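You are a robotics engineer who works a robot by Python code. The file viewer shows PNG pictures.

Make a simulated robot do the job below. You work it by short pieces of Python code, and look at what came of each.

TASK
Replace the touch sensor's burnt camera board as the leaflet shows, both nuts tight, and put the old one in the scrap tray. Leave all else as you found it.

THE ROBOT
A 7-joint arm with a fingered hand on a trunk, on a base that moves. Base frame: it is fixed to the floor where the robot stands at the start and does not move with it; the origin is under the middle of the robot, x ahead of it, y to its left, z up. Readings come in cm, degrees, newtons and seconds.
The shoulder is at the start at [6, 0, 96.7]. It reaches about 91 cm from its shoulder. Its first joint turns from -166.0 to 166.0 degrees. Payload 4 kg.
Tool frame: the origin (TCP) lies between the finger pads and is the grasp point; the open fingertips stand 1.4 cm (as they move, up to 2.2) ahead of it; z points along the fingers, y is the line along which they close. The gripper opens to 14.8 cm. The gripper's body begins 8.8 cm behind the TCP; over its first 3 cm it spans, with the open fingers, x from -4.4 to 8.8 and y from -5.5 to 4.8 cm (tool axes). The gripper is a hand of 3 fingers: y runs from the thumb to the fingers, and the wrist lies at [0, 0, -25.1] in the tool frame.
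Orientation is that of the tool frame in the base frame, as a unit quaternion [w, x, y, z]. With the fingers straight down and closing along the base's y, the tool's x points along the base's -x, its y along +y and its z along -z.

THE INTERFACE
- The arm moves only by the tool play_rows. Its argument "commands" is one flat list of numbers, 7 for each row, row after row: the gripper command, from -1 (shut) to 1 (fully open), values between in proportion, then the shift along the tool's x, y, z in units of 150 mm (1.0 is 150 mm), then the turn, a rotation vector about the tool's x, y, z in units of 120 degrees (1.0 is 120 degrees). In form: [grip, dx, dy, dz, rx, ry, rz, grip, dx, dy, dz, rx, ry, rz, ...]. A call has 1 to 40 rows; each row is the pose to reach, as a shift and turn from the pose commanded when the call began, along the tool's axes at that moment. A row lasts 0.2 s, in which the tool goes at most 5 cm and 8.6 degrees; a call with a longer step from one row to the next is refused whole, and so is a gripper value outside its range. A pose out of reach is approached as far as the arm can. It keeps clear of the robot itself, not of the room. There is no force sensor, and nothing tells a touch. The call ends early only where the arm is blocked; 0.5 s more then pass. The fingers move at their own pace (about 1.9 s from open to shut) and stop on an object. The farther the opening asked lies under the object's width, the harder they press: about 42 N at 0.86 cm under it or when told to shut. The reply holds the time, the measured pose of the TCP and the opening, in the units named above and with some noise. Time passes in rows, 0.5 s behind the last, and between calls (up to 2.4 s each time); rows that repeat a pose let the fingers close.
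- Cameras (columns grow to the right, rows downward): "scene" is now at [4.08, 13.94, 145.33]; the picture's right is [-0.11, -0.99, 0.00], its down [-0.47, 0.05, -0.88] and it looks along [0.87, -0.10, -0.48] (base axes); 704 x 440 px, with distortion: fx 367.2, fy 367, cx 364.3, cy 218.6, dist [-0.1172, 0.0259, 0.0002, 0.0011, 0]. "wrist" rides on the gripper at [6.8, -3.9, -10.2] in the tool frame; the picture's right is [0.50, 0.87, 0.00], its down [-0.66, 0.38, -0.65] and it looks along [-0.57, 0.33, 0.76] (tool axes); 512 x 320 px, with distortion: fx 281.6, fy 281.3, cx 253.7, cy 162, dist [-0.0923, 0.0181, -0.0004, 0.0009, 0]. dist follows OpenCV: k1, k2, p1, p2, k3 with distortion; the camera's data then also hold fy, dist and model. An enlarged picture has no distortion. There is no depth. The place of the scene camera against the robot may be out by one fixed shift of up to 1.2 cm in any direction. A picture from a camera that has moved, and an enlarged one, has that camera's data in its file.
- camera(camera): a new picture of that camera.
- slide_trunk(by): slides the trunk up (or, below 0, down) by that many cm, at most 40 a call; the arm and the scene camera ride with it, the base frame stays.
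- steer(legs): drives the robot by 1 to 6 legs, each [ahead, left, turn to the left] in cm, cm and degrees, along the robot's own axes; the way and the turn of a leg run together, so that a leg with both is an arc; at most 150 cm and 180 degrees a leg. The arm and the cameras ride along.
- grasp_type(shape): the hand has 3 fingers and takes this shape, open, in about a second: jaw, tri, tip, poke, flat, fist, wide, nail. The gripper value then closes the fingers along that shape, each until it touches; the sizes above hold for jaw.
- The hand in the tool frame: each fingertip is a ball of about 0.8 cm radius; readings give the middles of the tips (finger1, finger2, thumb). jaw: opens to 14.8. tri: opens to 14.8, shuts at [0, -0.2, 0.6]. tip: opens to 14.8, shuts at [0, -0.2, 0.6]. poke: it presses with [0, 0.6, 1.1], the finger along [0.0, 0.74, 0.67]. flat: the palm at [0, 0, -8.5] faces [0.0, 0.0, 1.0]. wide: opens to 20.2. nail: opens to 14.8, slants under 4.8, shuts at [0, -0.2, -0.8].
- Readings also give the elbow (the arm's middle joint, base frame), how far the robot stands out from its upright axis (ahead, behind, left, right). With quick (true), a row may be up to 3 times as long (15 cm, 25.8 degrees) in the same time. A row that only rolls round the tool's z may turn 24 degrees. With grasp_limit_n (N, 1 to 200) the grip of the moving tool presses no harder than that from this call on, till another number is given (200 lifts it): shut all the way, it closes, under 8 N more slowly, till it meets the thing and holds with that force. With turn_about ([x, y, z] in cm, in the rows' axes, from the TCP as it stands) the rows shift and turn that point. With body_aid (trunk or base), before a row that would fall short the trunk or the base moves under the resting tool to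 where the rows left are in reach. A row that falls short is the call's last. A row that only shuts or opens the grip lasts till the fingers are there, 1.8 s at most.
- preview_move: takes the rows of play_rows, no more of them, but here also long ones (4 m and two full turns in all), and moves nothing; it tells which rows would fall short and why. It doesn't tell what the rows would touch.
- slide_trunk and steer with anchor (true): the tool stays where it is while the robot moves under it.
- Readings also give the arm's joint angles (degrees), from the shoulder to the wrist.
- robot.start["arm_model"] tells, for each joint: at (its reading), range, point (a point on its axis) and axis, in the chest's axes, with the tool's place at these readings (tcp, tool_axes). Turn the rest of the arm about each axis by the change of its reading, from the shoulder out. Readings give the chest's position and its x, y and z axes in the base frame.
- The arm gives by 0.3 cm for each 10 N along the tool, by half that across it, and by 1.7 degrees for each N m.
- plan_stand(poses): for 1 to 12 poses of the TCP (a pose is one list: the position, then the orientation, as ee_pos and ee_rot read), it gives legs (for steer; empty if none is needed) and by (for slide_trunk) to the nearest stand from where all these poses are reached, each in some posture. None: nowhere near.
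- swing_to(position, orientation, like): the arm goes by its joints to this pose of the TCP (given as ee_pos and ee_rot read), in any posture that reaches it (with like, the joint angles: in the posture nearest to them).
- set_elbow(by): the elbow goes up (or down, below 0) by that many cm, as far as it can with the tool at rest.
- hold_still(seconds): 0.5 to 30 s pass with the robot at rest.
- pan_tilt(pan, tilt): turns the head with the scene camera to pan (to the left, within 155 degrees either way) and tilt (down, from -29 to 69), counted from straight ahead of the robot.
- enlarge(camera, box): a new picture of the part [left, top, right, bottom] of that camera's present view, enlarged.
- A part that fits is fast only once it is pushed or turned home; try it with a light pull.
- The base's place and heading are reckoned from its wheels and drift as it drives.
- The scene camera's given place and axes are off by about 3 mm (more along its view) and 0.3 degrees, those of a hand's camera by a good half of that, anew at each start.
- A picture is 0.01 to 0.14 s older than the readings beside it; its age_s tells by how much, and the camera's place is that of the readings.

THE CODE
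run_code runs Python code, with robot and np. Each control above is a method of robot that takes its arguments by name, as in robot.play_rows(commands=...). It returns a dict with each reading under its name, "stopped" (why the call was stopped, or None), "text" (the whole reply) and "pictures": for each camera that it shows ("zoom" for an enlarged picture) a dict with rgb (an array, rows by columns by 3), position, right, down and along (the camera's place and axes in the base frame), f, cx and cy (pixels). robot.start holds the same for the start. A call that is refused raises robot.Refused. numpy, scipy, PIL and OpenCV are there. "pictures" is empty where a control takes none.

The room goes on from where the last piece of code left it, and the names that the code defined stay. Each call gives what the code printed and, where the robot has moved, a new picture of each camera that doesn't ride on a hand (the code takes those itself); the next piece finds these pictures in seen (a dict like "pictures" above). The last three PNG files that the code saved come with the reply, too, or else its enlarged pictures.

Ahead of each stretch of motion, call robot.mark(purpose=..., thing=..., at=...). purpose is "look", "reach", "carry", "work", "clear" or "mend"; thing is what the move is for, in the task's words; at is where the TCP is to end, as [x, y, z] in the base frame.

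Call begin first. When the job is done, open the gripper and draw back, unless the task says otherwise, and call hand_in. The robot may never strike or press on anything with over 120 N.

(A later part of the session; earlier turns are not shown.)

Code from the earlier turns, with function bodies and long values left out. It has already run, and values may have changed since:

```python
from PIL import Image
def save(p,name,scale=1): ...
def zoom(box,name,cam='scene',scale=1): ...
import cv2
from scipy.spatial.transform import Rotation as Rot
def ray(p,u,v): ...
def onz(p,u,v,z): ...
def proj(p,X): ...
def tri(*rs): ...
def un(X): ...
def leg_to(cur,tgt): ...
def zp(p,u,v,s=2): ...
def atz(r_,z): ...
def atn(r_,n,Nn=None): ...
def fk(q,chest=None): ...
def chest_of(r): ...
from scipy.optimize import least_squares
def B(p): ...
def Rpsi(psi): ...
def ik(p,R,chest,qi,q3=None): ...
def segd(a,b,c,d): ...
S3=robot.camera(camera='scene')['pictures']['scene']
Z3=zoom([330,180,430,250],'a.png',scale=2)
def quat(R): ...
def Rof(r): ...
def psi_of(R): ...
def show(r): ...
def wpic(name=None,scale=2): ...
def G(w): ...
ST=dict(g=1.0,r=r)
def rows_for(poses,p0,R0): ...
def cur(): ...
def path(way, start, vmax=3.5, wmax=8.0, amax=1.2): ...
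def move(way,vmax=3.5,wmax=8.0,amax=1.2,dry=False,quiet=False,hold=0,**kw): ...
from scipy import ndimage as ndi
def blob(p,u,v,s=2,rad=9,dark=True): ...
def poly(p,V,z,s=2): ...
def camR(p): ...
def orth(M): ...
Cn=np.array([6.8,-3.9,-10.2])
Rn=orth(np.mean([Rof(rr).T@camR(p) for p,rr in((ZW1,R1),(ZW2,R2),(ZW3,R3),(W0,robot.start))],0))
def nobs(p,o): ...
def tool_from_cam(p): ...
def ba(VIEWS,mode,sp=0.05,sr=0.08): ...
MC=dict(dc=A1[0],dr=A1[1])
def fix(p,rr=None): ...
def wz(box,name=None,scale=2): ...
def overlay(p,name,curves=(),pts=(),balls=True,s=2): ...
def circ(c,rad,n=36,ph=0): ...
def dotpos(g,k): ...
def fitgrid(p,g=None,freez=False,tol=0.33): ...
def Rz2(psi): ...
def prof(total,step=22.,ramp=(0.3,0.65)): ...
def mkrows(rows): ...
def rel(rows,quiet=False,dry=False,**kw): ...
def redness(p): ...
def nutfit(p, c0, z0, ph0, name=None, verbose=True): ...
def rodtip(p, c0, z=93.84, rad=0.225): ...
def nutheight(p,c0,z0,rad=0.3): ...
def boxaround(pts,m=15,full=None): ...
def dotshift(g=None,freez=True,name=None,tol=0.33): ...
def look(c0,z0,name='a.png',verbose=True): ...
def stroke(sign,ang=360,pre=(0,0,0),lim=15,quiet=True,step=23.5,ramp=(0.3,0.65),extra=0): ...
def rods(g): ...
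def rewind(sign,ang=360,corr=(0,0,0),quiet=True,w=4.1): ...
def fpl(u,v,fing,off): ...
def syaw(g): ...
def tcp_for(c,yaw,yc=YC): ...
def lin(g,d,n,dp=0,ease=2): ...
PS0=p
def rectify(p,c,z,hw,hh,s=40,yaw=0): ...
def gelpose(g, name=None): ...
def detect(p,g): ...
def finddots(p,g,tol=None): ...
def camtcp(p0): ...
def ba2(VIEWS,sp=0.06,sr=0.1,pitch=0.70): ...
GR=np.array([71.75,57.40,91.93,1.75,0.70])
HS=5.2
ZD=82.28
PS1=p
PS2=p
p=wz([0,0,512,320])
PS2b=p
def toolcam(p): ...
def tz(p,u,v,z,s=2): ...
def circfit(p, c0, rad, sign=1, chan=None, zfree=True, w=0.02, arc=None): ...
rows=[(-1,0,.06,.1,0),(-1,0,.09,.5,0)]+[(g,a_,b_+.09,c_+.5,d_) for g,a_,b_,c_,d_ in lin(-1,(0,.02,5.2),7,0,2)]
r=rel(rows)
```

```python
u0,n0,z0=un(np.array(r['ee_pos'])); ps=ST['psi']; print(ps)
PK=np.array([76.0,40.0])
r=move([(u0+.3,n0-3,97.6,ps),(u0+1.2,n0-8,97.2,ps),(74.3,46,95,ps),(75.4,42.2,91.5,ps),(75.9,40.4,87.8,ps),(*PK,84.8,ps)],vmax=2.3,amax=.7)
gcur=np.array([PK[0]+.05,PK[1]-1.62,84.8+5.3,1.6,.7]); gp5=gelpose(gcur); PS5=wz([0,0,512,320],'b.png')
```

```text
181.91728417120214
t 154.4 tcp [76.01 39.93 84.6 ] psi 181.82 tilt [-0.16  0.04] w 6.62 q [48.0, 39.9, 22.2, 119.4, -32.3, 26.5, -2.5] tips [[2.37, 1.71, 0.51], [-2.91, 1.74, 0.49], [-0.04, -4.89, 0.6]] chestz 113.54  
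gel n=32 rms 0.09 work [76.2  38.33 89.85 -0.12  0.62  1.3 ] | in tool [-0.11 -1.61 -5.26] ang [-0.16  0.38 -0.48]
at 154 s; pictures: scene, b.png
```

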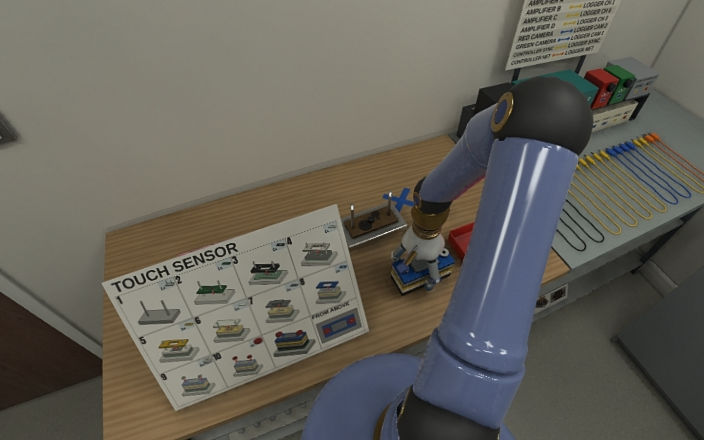

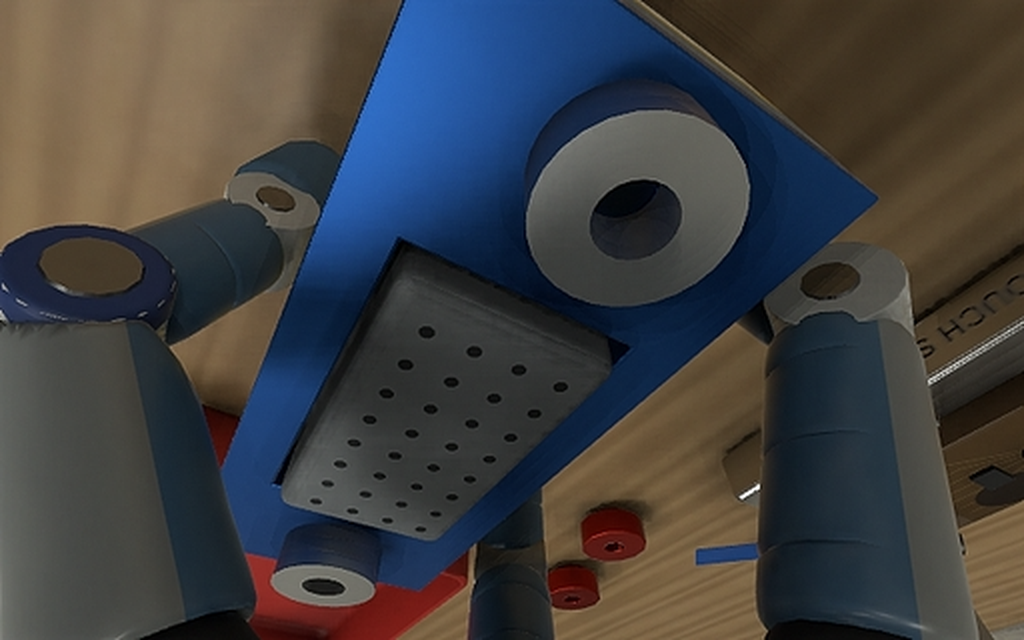

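```python
r=rel([(-1,0,0,-.35,0),(-1,0,0,-.7,0),(-1,0,0,-.92,0),(-1,0,0,-1.02,0)])
gcur[2]=88.93; gcur[:2]=gp5[0][:2]; gp6=gelpose(gcur)
robot.mark(purpose='clear',thing='plates above the burnt board',at=list(map(float,B([*PK,94]))))
r=rel([(G(10.8),0,0,0,0)])
gp7=gelpose(gcur); PS7=wz([0,0,512,320],'b.png')
Zh=zoom([375,225,470,305],'c.png',scale=2)
```

```text
t 155.7 tcp [75.94 39.97 83.69] psi 181.82 tilt [-0.06  0.1 ] w 6.62 q [46.7, 41.3, 20.9, 119.2, -33.1, 25.2, -1.6] tips [[2.37, 1.71, 0.51], [-2.82, 1.66, 0.55], [-0.04, -4.89, 0.6]] chestz 113.54  
gel n=32 rms 0.04 work [76.06 38.34 88.96  0.05 -0.06  1.26] | in tool [-0.06 -1.63 -5.27] ang [ 0.03 -0.16 -0.5 ]
t 157.3 tcp [75.95 39.98 83.67] psi 181.92 tilt [-0.25 -0.03] w 10.92 q [46.7, 41.4, 20.9, 119.0, -33.1, 25.4, -1.6] tips [[5.31, 3.12, 0.68], [-5.37, 3.17, 0.62], [0.06, -6.44, 0.6]] chestz 113.54  
gel n=32 rms 0.04 work [76.08 38.34 88.96  0.13  0.04  1.26] | in tool [-0.05 -1.64 -5.29] ang [ 0.21 -0.21 -0.53]
at 157 s; pictures: scene, b.png, c.png
```

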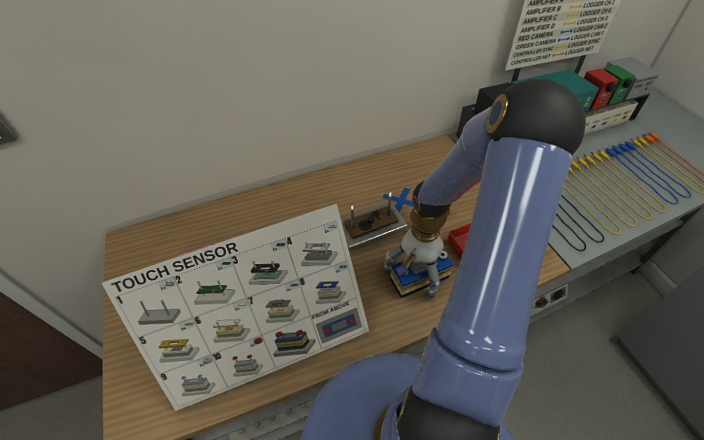

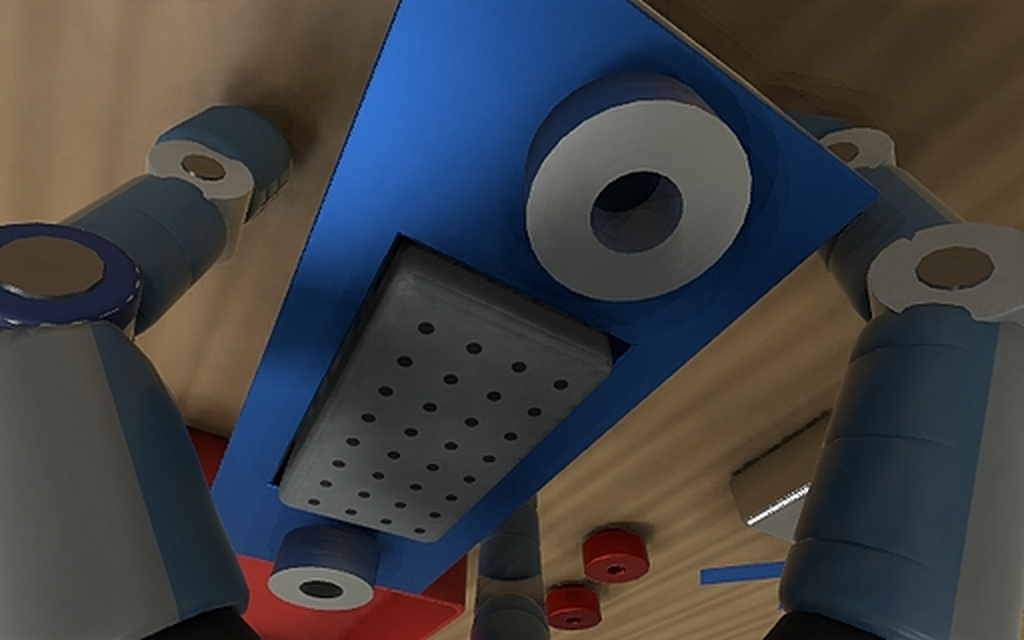

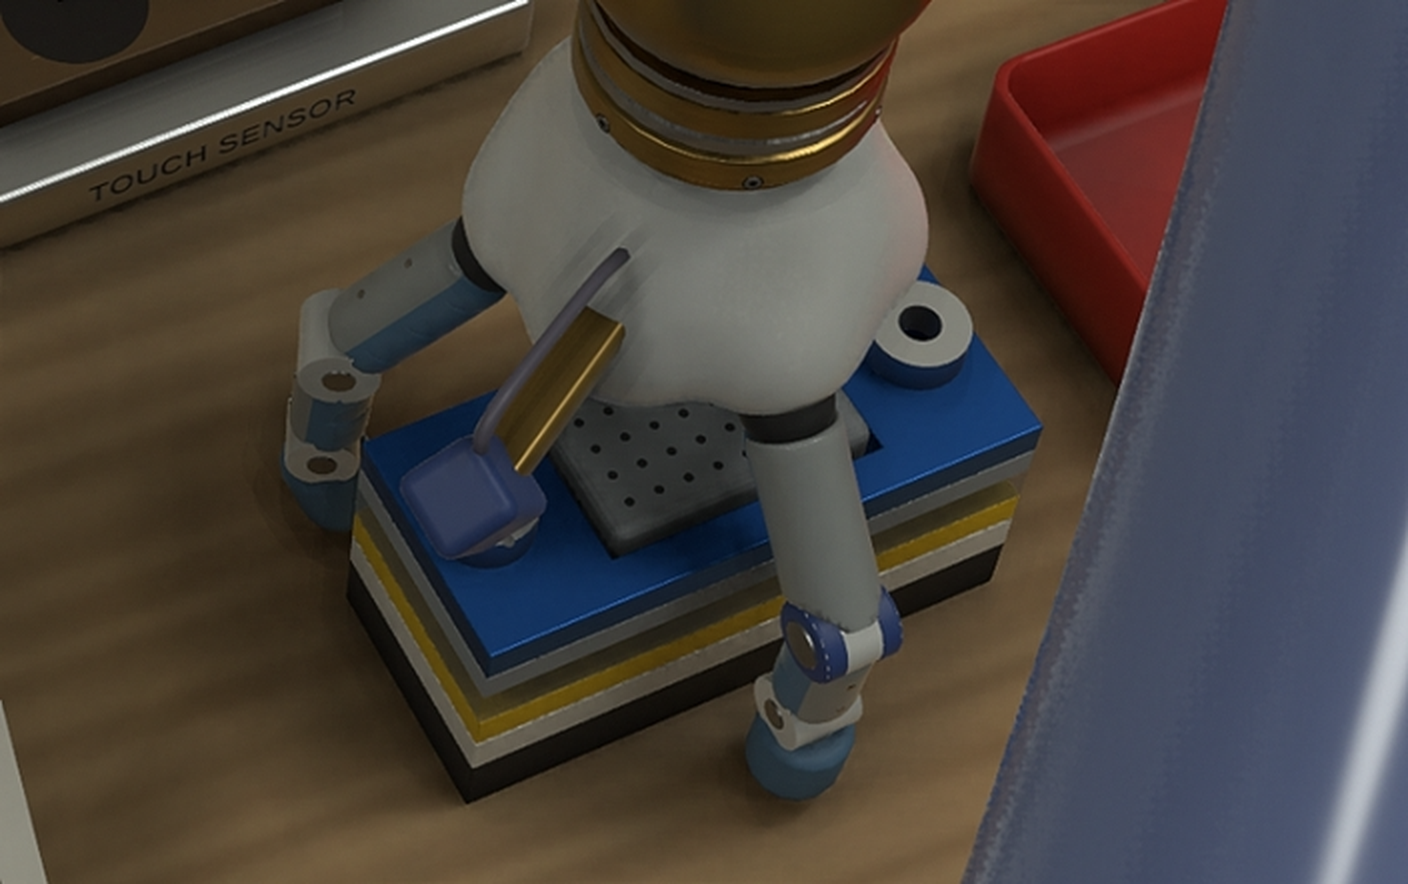

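```python
GPK=np.array([76.07,38.34,88.96,1.26,0.70])
yaw=1.8; T=tcp_for(GR,yaw,-1.4); print(T)
robot.mark(purpose='reach',thing='burnt camera board',at=list(map(float,B([*T,85.8]))))
r=move([(75.95,40,90.5,ps),(75.6,41.5,94,ps),(74,48,97.3,ps),(72.2,56.5,97.3,ps,G(10)),(*T,96,ps,G(9.8))],vmax=3.5,amax=1.2)
PO1=wz([0,0,512,320],'a.png'); PO1z=wz([140,0,380,190],'b.png')
```

```text
[71.71 58.8 ]
t 159.9 tcp [71.58 58.79 95.93] psi 181.82 tilt [ 0.15 -0.45] w 9.67 q [34.0, 48.1, 31.0, 77.5, -26.1, 61.9, -0.4] tips [[4.93, 2.75, 0.68], [-4.87, 2.82, 0.57], [0.02, -5.65, 0.58]] chestz 113.39
at 160 s; pictures: scene, a.png, b.png
```

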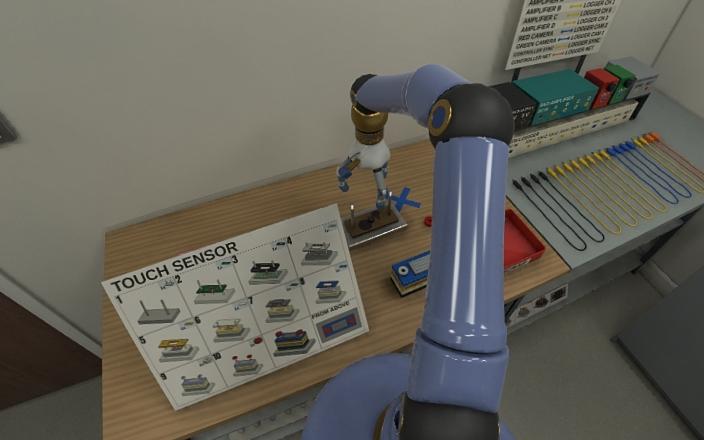

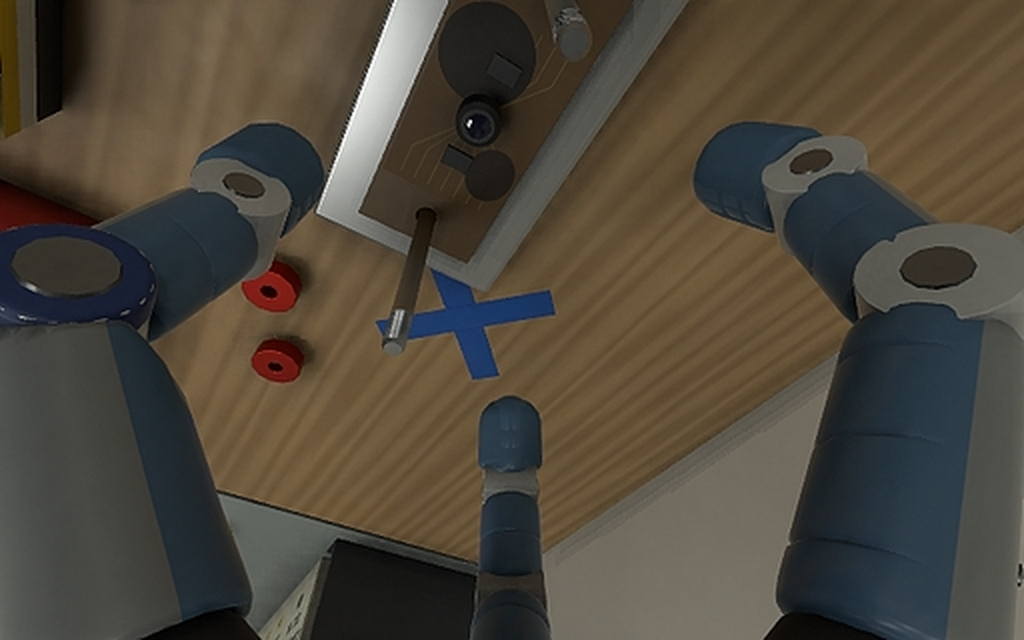

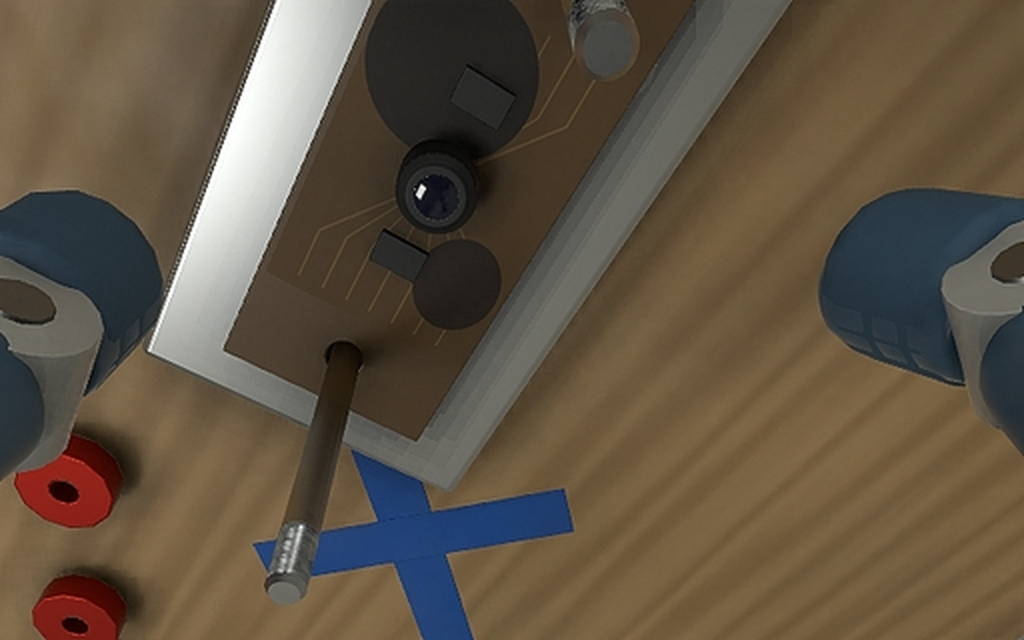

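```python
def rods_tool(p,a_,b_,s=2):
    A=tz(p,*a_,0,s); Bq=tz(p,*b_,0,s); o=Cn+MC['dc']; k=2*HS/np.linalg.norm(A-Bq)
    return o+(A-o)*k,o+(Bq-o)*k
def toW(p,X): return un(p['t']+p['R']@X)
ta,tb=rods_tool(PO1z,(607,47),(285,591)); print(ta,tb,toW(PO1z,ta),toW(PO1z,tb),np.degrees(np.arctan2(*(ta-tb)[1::-1])))
zb=ta[2]+8.72
c1,c2,hh=[tz(PO1z,*q,zb) for q in[(223,350),(417,441),(343,357)]]; print(c1,c2,hh,np.linalg.norm(c1-c2))
print(tz(PO1z,325,352,zb),tz(PO1z,362,360,zb))
print('base',tz(PO1z,148,351,zb+.95),tz(PO1z,449,489,zb+.95))
print('cross',[un(atz(zp(PO1z,*q),ZD)) for q in[(253,545),(565,489),(575,529)]])
print('nuts',un(atz(zp(PO1z,63,491),ZD+1.17)),un(atz(zp(PO1z,74,625),ZD+1.17)))
```

```text
[ 5.17 -1.41  1.96] [-5.23 -1.39  1.96] [66.46 57.21 93.97] [76.86 57.54 93.99] -0.0755825533728805
[-6.57 -4.11 10.68] [-6.59  1.46 10.68] [-5.22 -1.37 10.68] 5.574369398752736
[-5.32 -1.83 10.68] [-5.06 -0.91 10.68]
base [-8.21 -5.85 11.63] [-8.26  3.33 11.63]
cross [array([86.86, 58.44, 82.28]), array([79.1 , 66.23, 82.28]), array([80.33, 67.49, 82.28])]
nuts [86.86 52.33 83.45] [92.76 54.26 83.45]
at 160 s; pictures: none, as the robot has not moved
```

```python
r=rel(lin(G(9.4),(.03,0.0,-10.17),8,-.08,3))
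PO2=wz([0,0,512,320],'a.png')
r=rel([(-1,0,0,0,0),(-1,0,0,0,0),(-1,0,0,0,0)],grasp_limit_n=10)
PO3=wz([0,0,512,320],'b.png'); Zh=zoom([325,165,425,250],'c.png',scale=2)
```

```text
t 161.9 tcp [71.74 58.83 85.82] psi 181.82 tilt [ 0.25 -0.39] w 9.4 q [31.6, 57.2, 26.3, 79.1, -29.2, 50.8, 1.5] tips [[4.67, 2.68, 0.61], [-4.71, 2.63, 0.59], [0.01, -5.48, 0.67]] chestz 113.39  
t 163.8 tcp [71.71 58.86 85.85] psi 181.92 tilt [ 0.18 -0.29] w 7.33 q [31.6, 57.1, 26.4, 79.1, -29.1, 50.8, 1.5] tips [[3.32, 1.98, 0.62], [-3.53, 1.91, 0.58], [0.08, -5.02, 0.57]] chestz 113.39
at 164 s; pictures: scene, a.png, b.png, c.png
```

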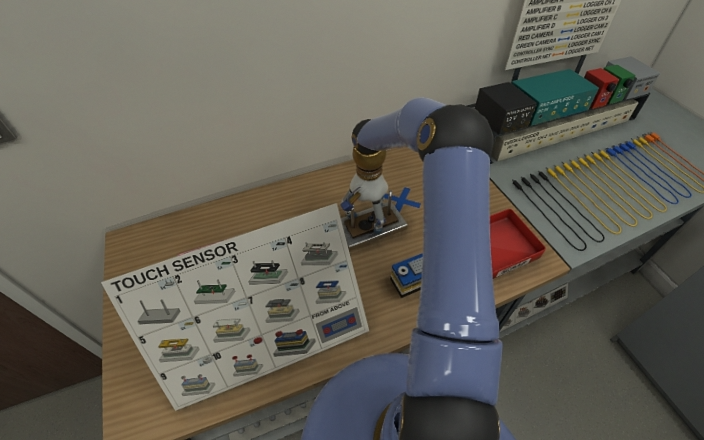

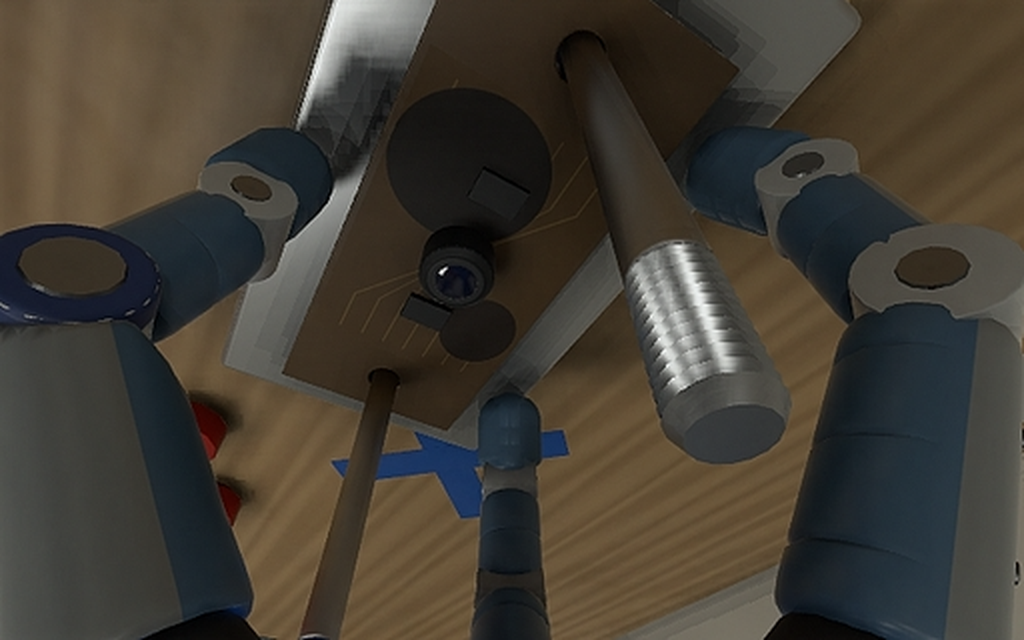

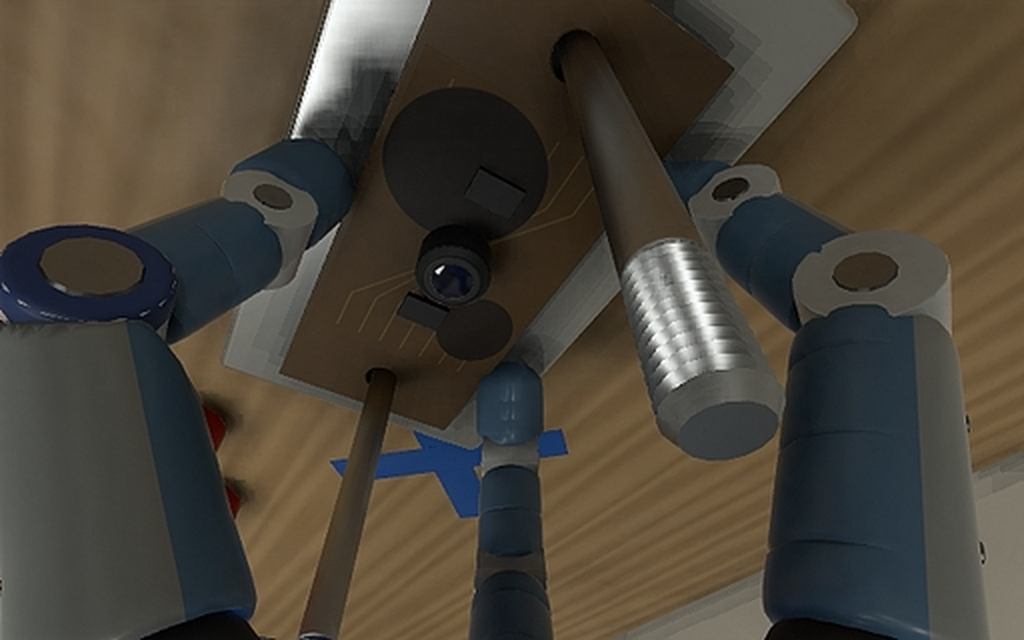

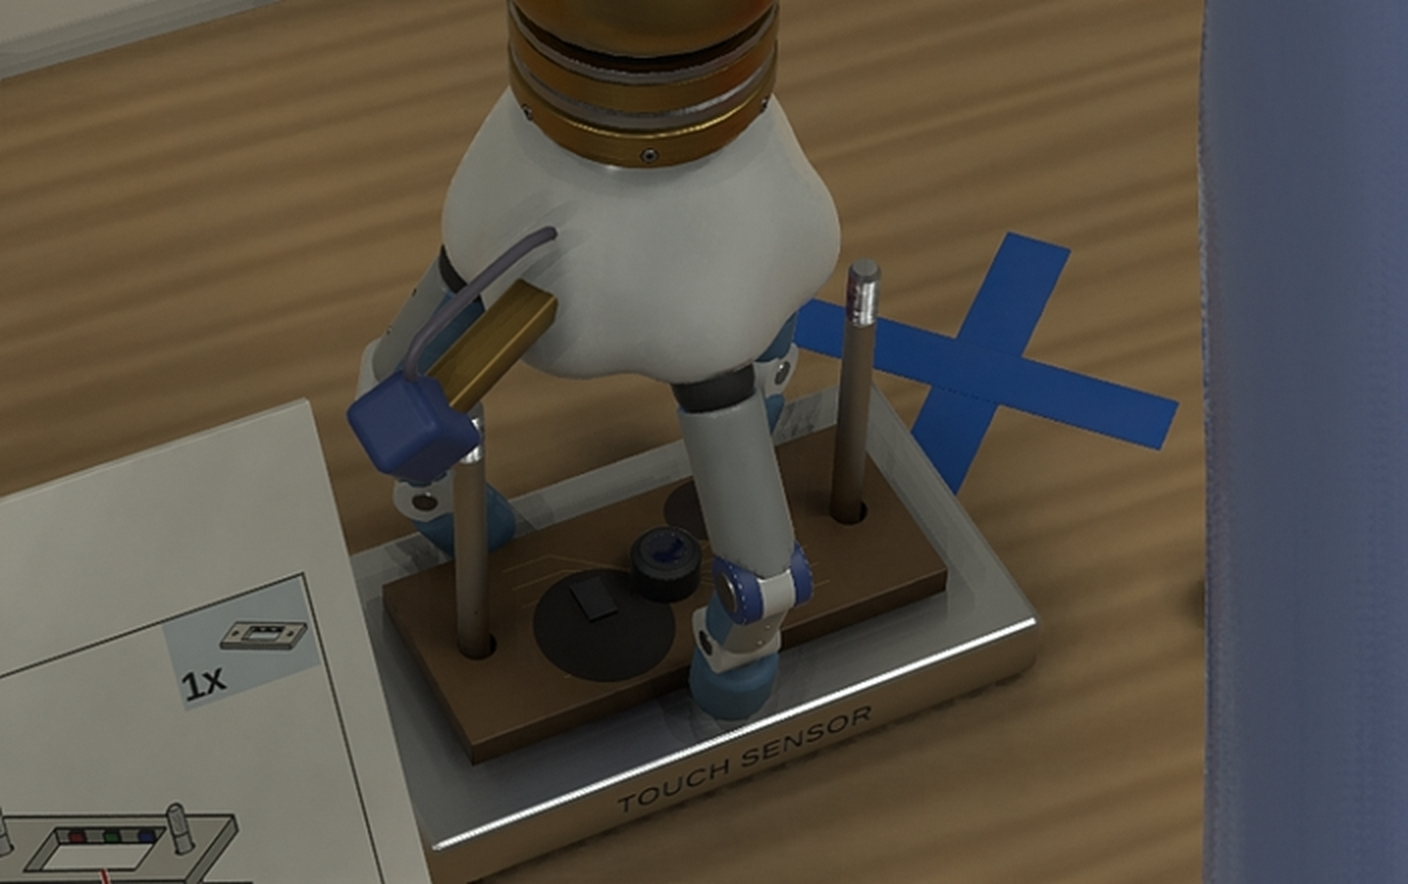

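```python
robot.mark(purpose='carry',thing='burnt camera board',at=list(map(float,B([97,39,85]))))
r=rel([(-1,0,.06,.15,0),(-1,0,.12,.5,0),(-1,0,.13,1.0,0),(-1,0,.14,1.5,0)])
PO4=wz([0,0,512,320],'b.png'); Zh=zoom([325,165,425,250],'c.png',scale=2)
Zs=zoom([440,200,555,295],'a.png',scale=2)
for k,(u,v) in dict(BL=(897,466),BR=(1027,427),FR=(1090,492),FL=(957,553)).items(): print(k,[un(onz(S3,u/2,v/2,z)) for z in (85.5,86.3)])
print(un(atz(zp(Z3,349,284),94)),un(atz(zp(Z3,841,131),94)))
```

```text
t 165.1 tcp [71.77 59.02 87.27] psi 181.92 tilt [ 0.34 -0.33] w 6.46 q [31.8, 55.7, 26.7, 78.8, -28.5, 52.4, 1.1] tips [[1.88, 1.12, 0.58], [-3.53, 1.91, 0.58], [0.08, -5.02, 0.57]] chestz 113.39  
BL [array([87.49, 44.26, 85.5 ]), array([87.03, 43.79, 86.3 ])]
BR [array([107.18,  42.81,  85.5 ]), array([106.5 ,  42.36,  86.3 ])]
FR [array([107.84,  30.81,  85.5 ]), array([107.16,  30.49,  86.3 ])]
FL [array([87.17, 30.47, 85.5 ]), array([86.72, 30.15, 86.3 ])]
[66.33 56.38 94.  ] [76.67 56.29 94.  ]
at 167 s; pictures: scene, b.png, c.png, a.png
```

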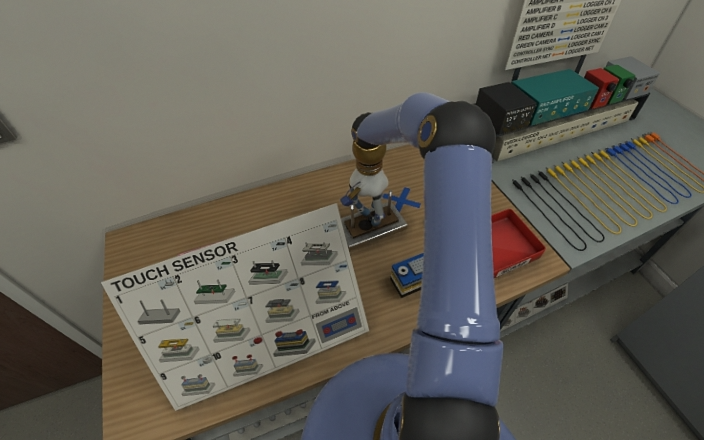

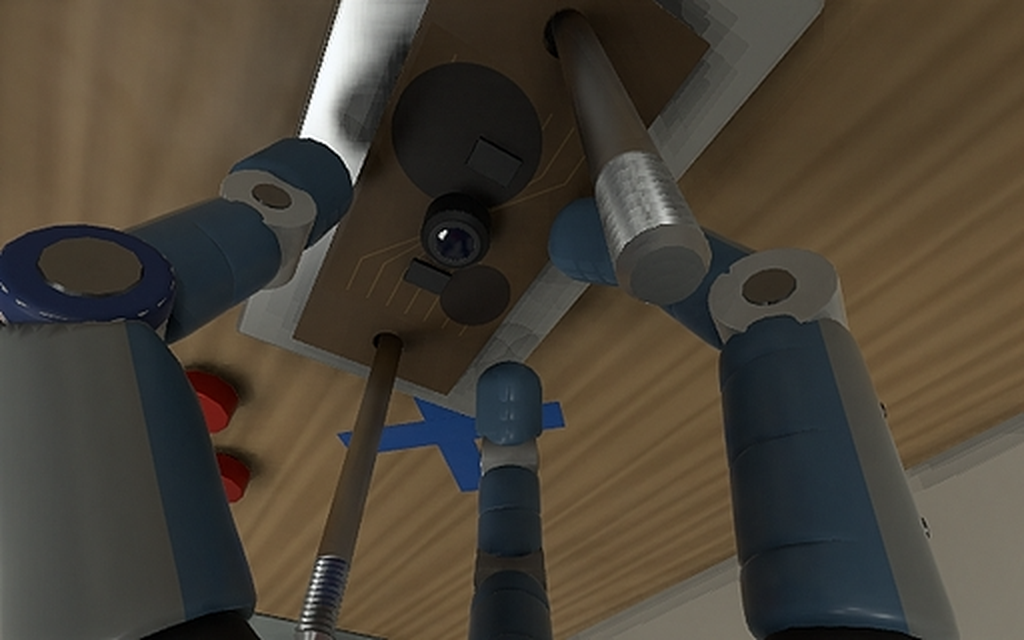

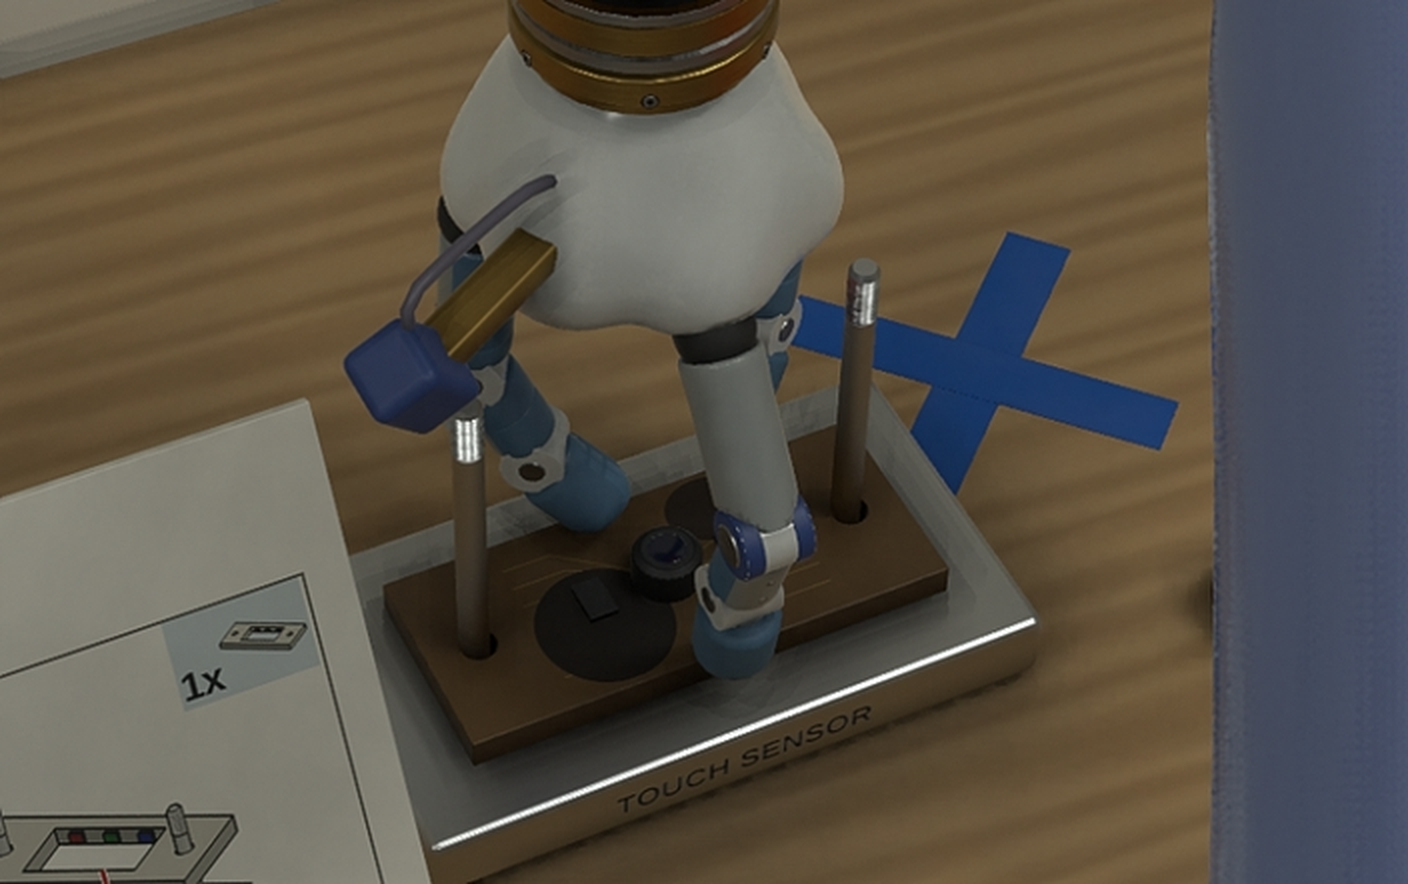

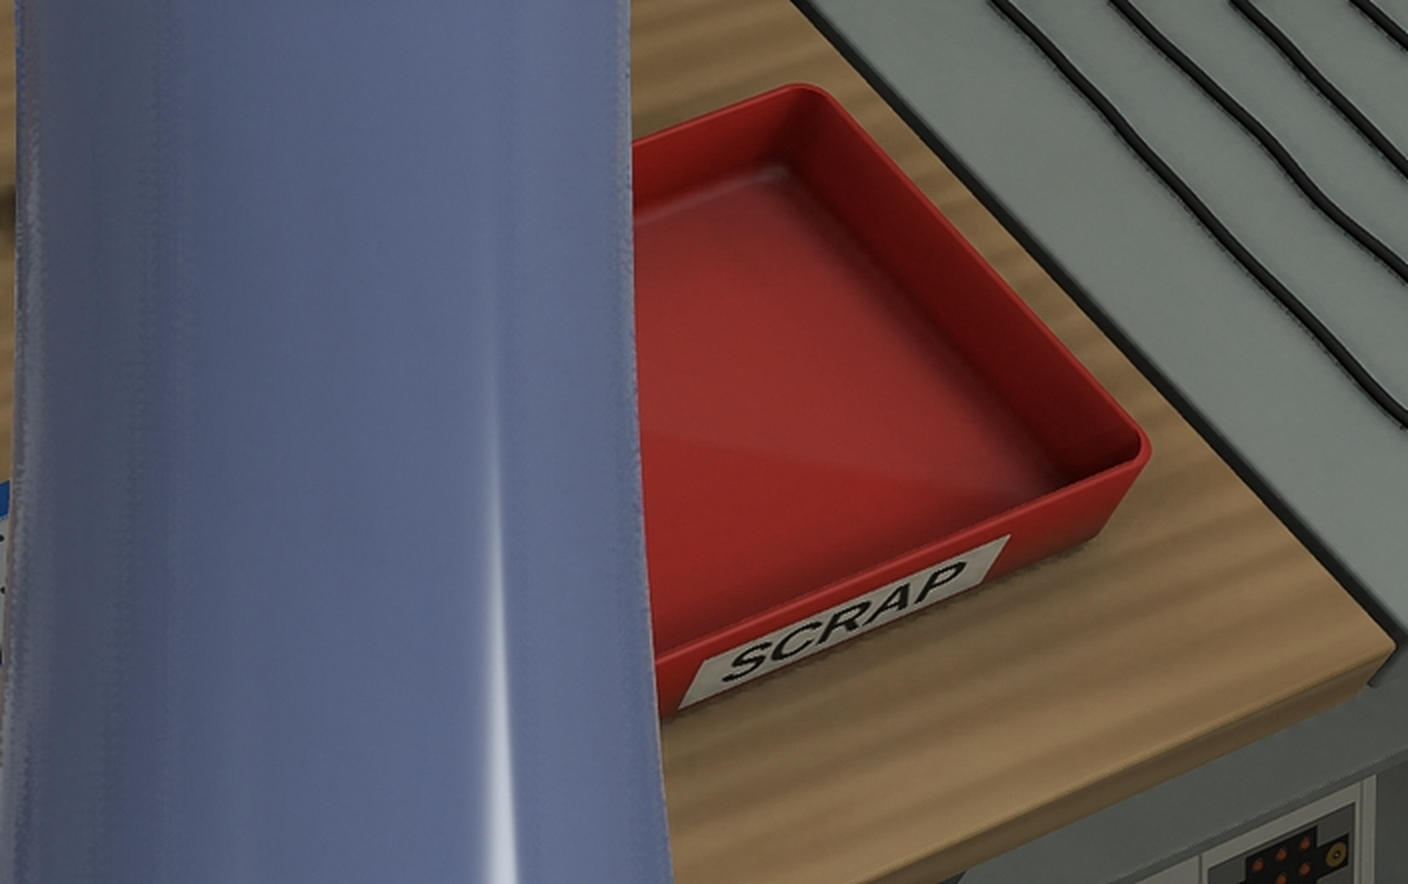

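```python
def fitplate(p,obs,x0,L=6.55,Wd=2.77,free_tilt=False,s=2):
    # obs: {(sx,sy) or 'hL'/'hR': (u,v)}; tool frame pose: x,y,z,yaw[,rx,ry]
    q=toolcam(p); loc=np.array([[HS,0,0] if k=='hL' else [-HS,0,0] if k=='hR' else [k[0]*L,k[1]*Wd,0] for k in obs],float); ob=(np.array(list(obs.values()))+.5)/s-.5
    def f(x):
        R=Rot.from_euler('xyz',[x[4],x[5],x[3]],degrees=True).as_matrix()
        return np.r_[(proj(q,loc@R.T+x[:3])-ob).ravel(),x[4:]*(0.05 if free_tilt else 50)]
    s_=least_squares(f,np.r_[x0,0,0,0]); print('plate',s_.x,'res',s_.fun[:-2]); return s_.x
fitplate(PO2,{(-1,-1):(284,373),(-1,1):(446,430),(1,1):(738,70),'hR':(384,379),'hL':(581,58)},[0,-1.4,.5])
fitplate(PO3,{(-1,-1):(279,372),(-1,1):(444,429),(1,1):(731,63),'hR':(381,378),'hL':(575,55)},[0,-1.4,.5])
fitplate(PO4,{(-1,-1):(294,338),(-1,1):(445,394),(1,1):(710,44),'hR':(388,342)},[0,-1.4,2])
print(tz(PO2,734,434,-8.2),tz(PO3,724,431,-8.2),tz(PO4,668,276,-6.72))
zz=wz([90,40,250,150],'a.png'); PO5=wz([0,0,512,320],'b.png')
print(robot.preview_move(commands=[-1,0,0,0,0,0,0])['text'],r['ee_pos'])
```

```text
plate [-0.   -1.43  0.55  0.05 -0.    0.  ] res [-0.7   0.31  0.51 -0.12 -0.24  0.14  0.31 -0.28  0.19 -0.09]
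plate [-0.01 -1.57  0.55 -0.26  0.   -0.  ] res [ 0.02  0.43  0.22 -0.17  0.25  0.94  0.1  -0.34 -0.45 -0.89]
plate [ 0.05 -1.61  2.04  0.06 -0.   -0.  ] res [-0.71 -0.32  0.88 -0.01 -0.11  0.14  0.09  0.12]
[ 5.11 -1.35 -8.2 ] [ 5.1  -1.43 -8.2 ] [ 5.22 -1.53 -6.72]
every row is in reach
fingertips at the last pose, as now bent (base frame): [[84.7, -36.9, 86.7], [85.5, -37.7, 86.6], [83.2, -38.2, 86.8]] [85.17, -37.15, 87.27]
at 169 s; pictures: scene, a.png, b.png
```

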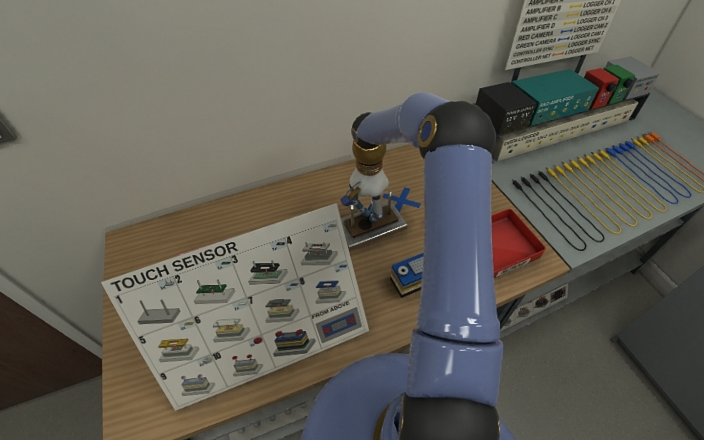

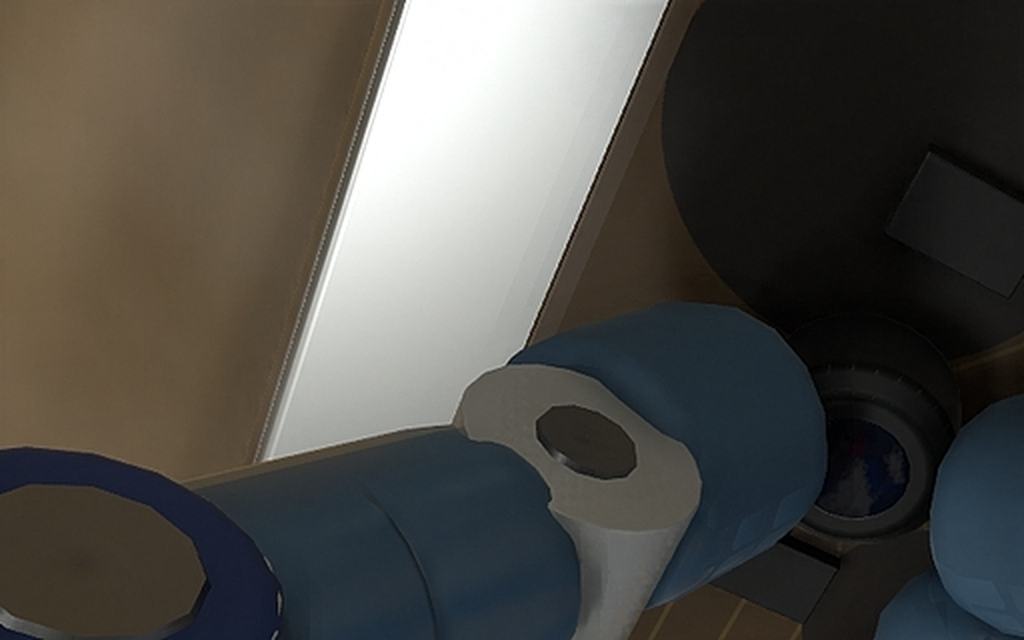

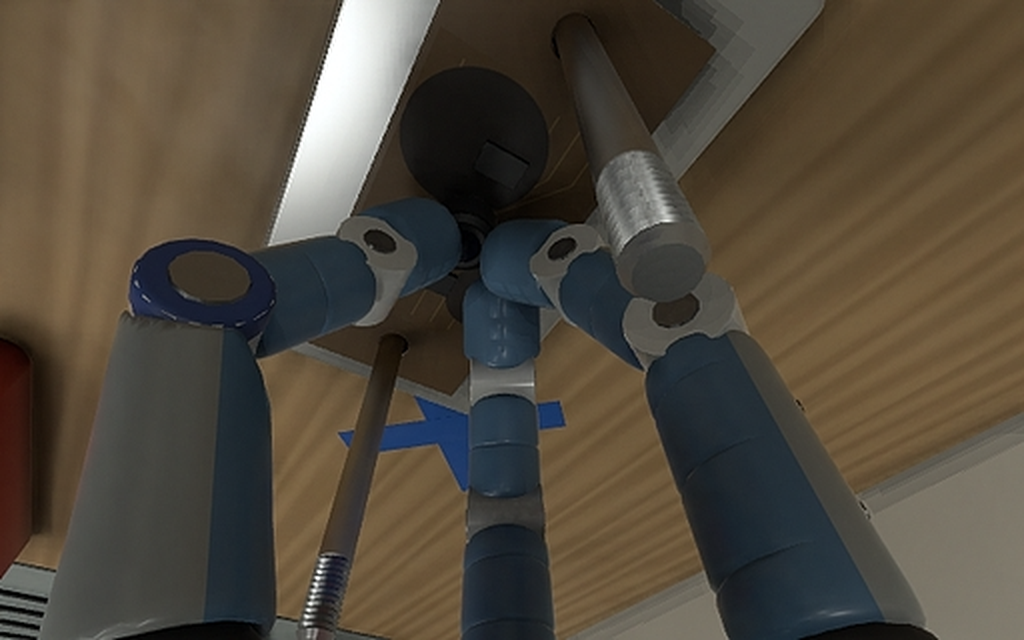

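```python
robot.mark(purpose='mend',thing='burnt camera board',at=list(map(float,B([71.75,58.95,85.78]))))
r=rel([(G(9.6),0,0,0,0),(G(9.6),0,-.02,-.6,0),(G(9.6),0,-.04,-1.25,0),(G(9.6),0,-.05,-1.53,0)])
r=rel([(-1,0,0,0,0)]*7,grasp_limit_n=15)
PO6=wz([0,0,512,320],'b.png'); Zh=zoom([325,165,425,250],'c.png',scale=2)
```

```text
t 170.9 tcp [71.54 58.99 85.75] psi 181.92 tilt [ 0.18 -0.29] w 9.55 q [31.4, 57.2, 26.0, 78.9, -28.9, 50.8, 1.3] tips [[4.87, 2.78, 0.56], [-4.89, 2.83, 0.6], [-0.03, -5.56, 0.59]] chestz 113.39  
t 174.0 tcp [71.53 59.01 85.77] psi 181.92 tilt [ 0.18 -0.29] w 6.52 q [31.4, 57.2, 26.0, 78.9, -28.9, 50.8, 1.4] tips [[1.93, 1.7, 0.25], [-2.23, 1.67, 0.25], [0.0, -4.91, 0.68]] chestz 113.39
at 174 s; pictures: scene, b.png, c.png
```

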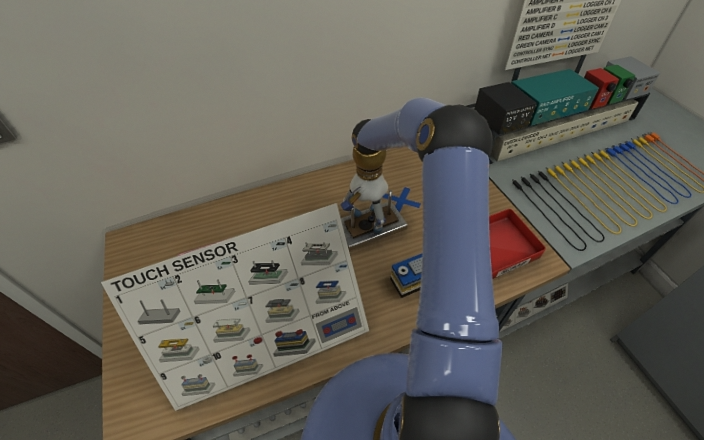

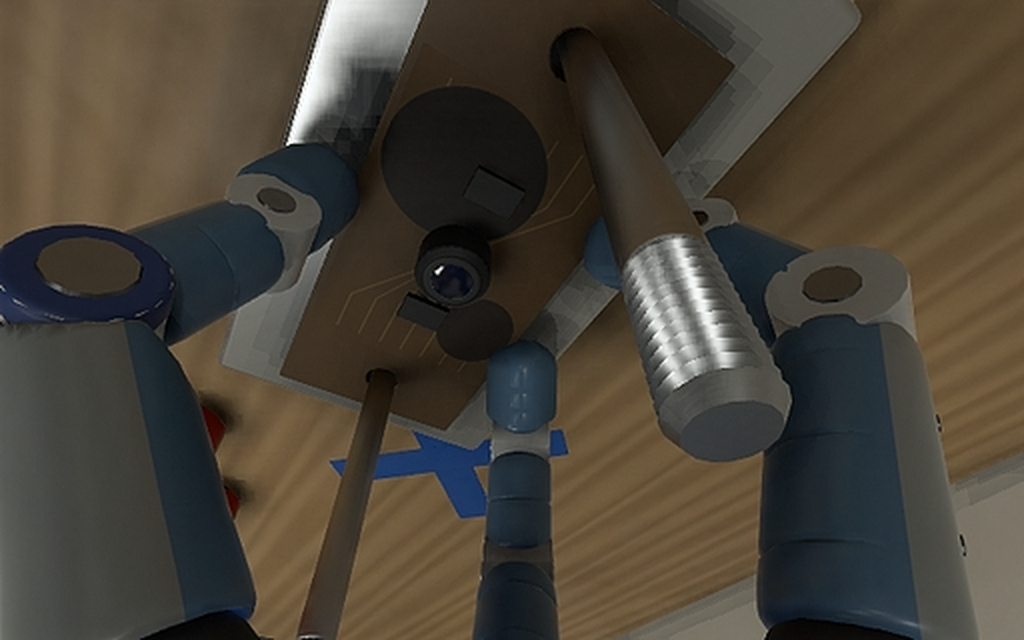

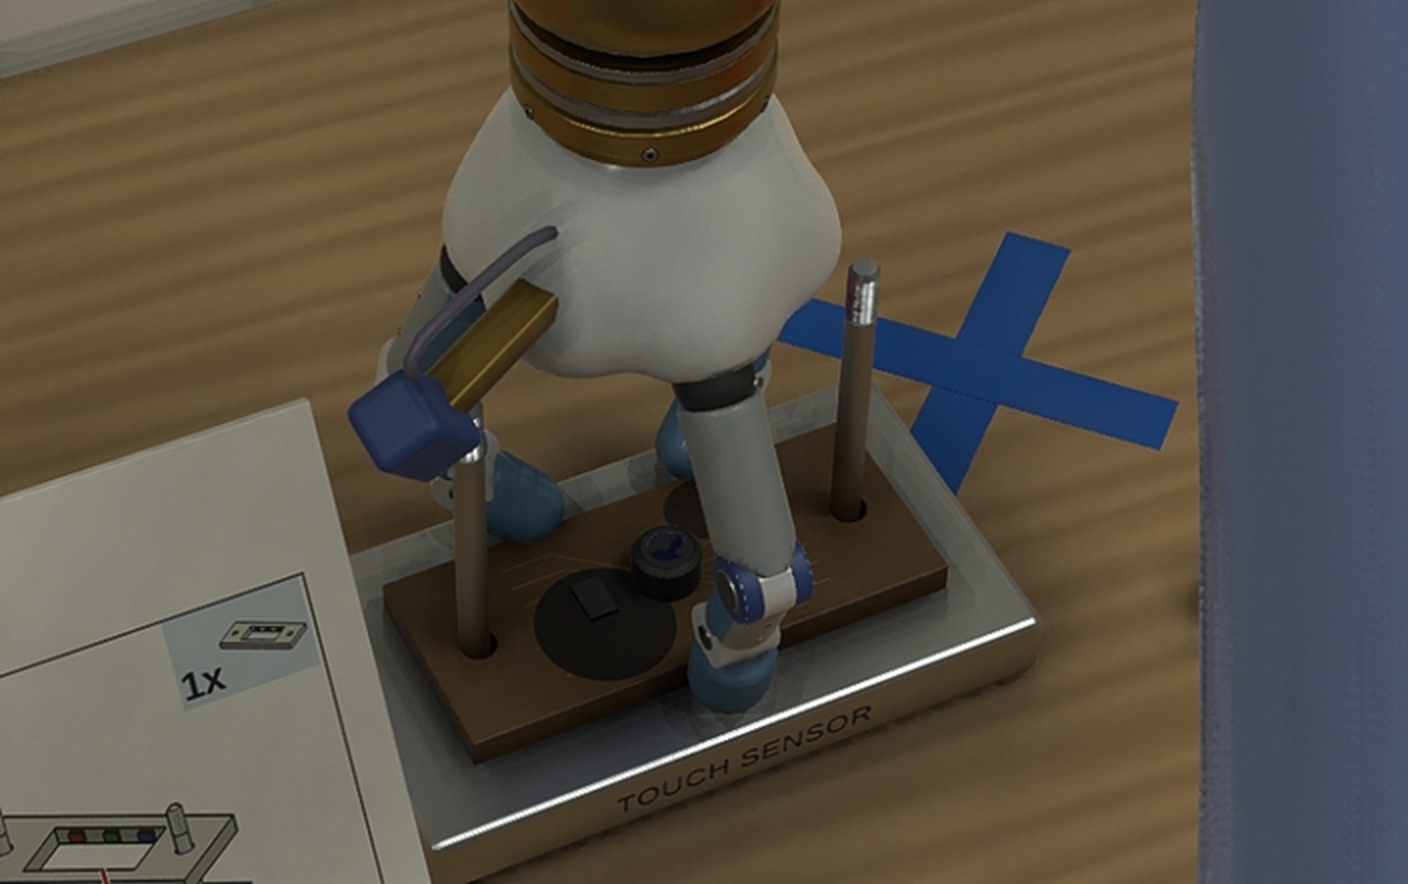

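```python
xb_=fitplate(PO6,{(-1,-1):(279,373),(-1,1):(445,430),(1,1):(733,64),'hR':(381,379),'hL':(575,55)},[0,-1.4,.5])
zl=wz([190,100,270,170],'a.png')
q=toolcam(zl)
def tcirc(c,rad,n=48): th=np.linspace(0,2*np.pi,n+1); return np.stack([c[0]+rad*np.cos(th),c[1]+rad*np.sin(th),c[2]+0*th],1)
def toverlay(p,name,curves,s=2,gain=1.0):
    q=toolcam(p); im=np.ascontiguousarray(np.array(Image.fromarray(np.clip(p['rgb']*float(gain),0,255).astype(np.uint8)).resize((p['rgb'].shape[1]*s,p['rgb'].shape[0]*s),Image.LANCZOS)))
    for c in curves: cv2.polylines(im,[(((proj(q,c)+.5)*s-.5)*16).round().astype(np.int32)],False,(0,255,0),1,cv2.LINE_AA,4)
    Image.fromarray(im).save(name)
toverlay(zl,'a.png',[tcirc(xb_[:3],.8),tcirc(xb_[:3]-[0,0,1.0],.8)],gain=2.5)
```

```text
plate [ 0.   -1.56  0.51 -0.3  -0.    0.  ] res [ 0.03  0.52 -0.08 -0.12 -0.04  0.61  0.21 -0.27 -0.06 -0.68]
at 174 s; pictures: a.png
```

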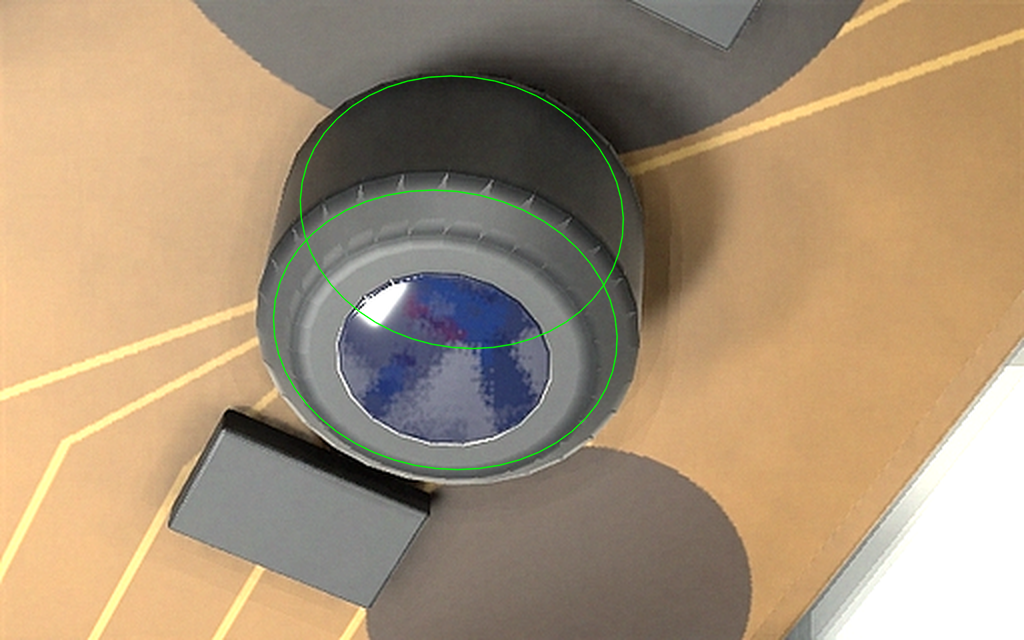

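```python
e=Rz2(181.8)@[0.0,-1.5]
robot.mark(purpose='mend',thing='burnt camera board',at=list(map(float,B([71.7,57.4,86.72]))))
r=rel([(G(8.8),0,0,0,0),(G(8.8),0,0,.6,0),(G(8.0),e[0]*.15,e[1]*.15,1.25,0),(G(6),e[0]*.6,e[1]*.6,1.45,0),(G(4),e[0],e[1],1.4,0),(G(3.6),e[0],e[1],1.15,0),(G(3.6),e[0],e[1],.97,0)])
PO7=wz([0,0,512,320],'a.png')
```

```text
t 176.9 tcp [71.71 57.39 86.77] psi 181.92 tilt [ 0.28 -0.23] w 4.24 q [33.7, 54.5, 27.8, 83.6, -30.4, 49.5, 2.8] tips [[2.5, 1.33, 0.61], [-2.33, 1.35, 0.58], [-0.02, -2.81, 0.45]] chestz 113.5
at 177 s; pictures: scene, a.png
```

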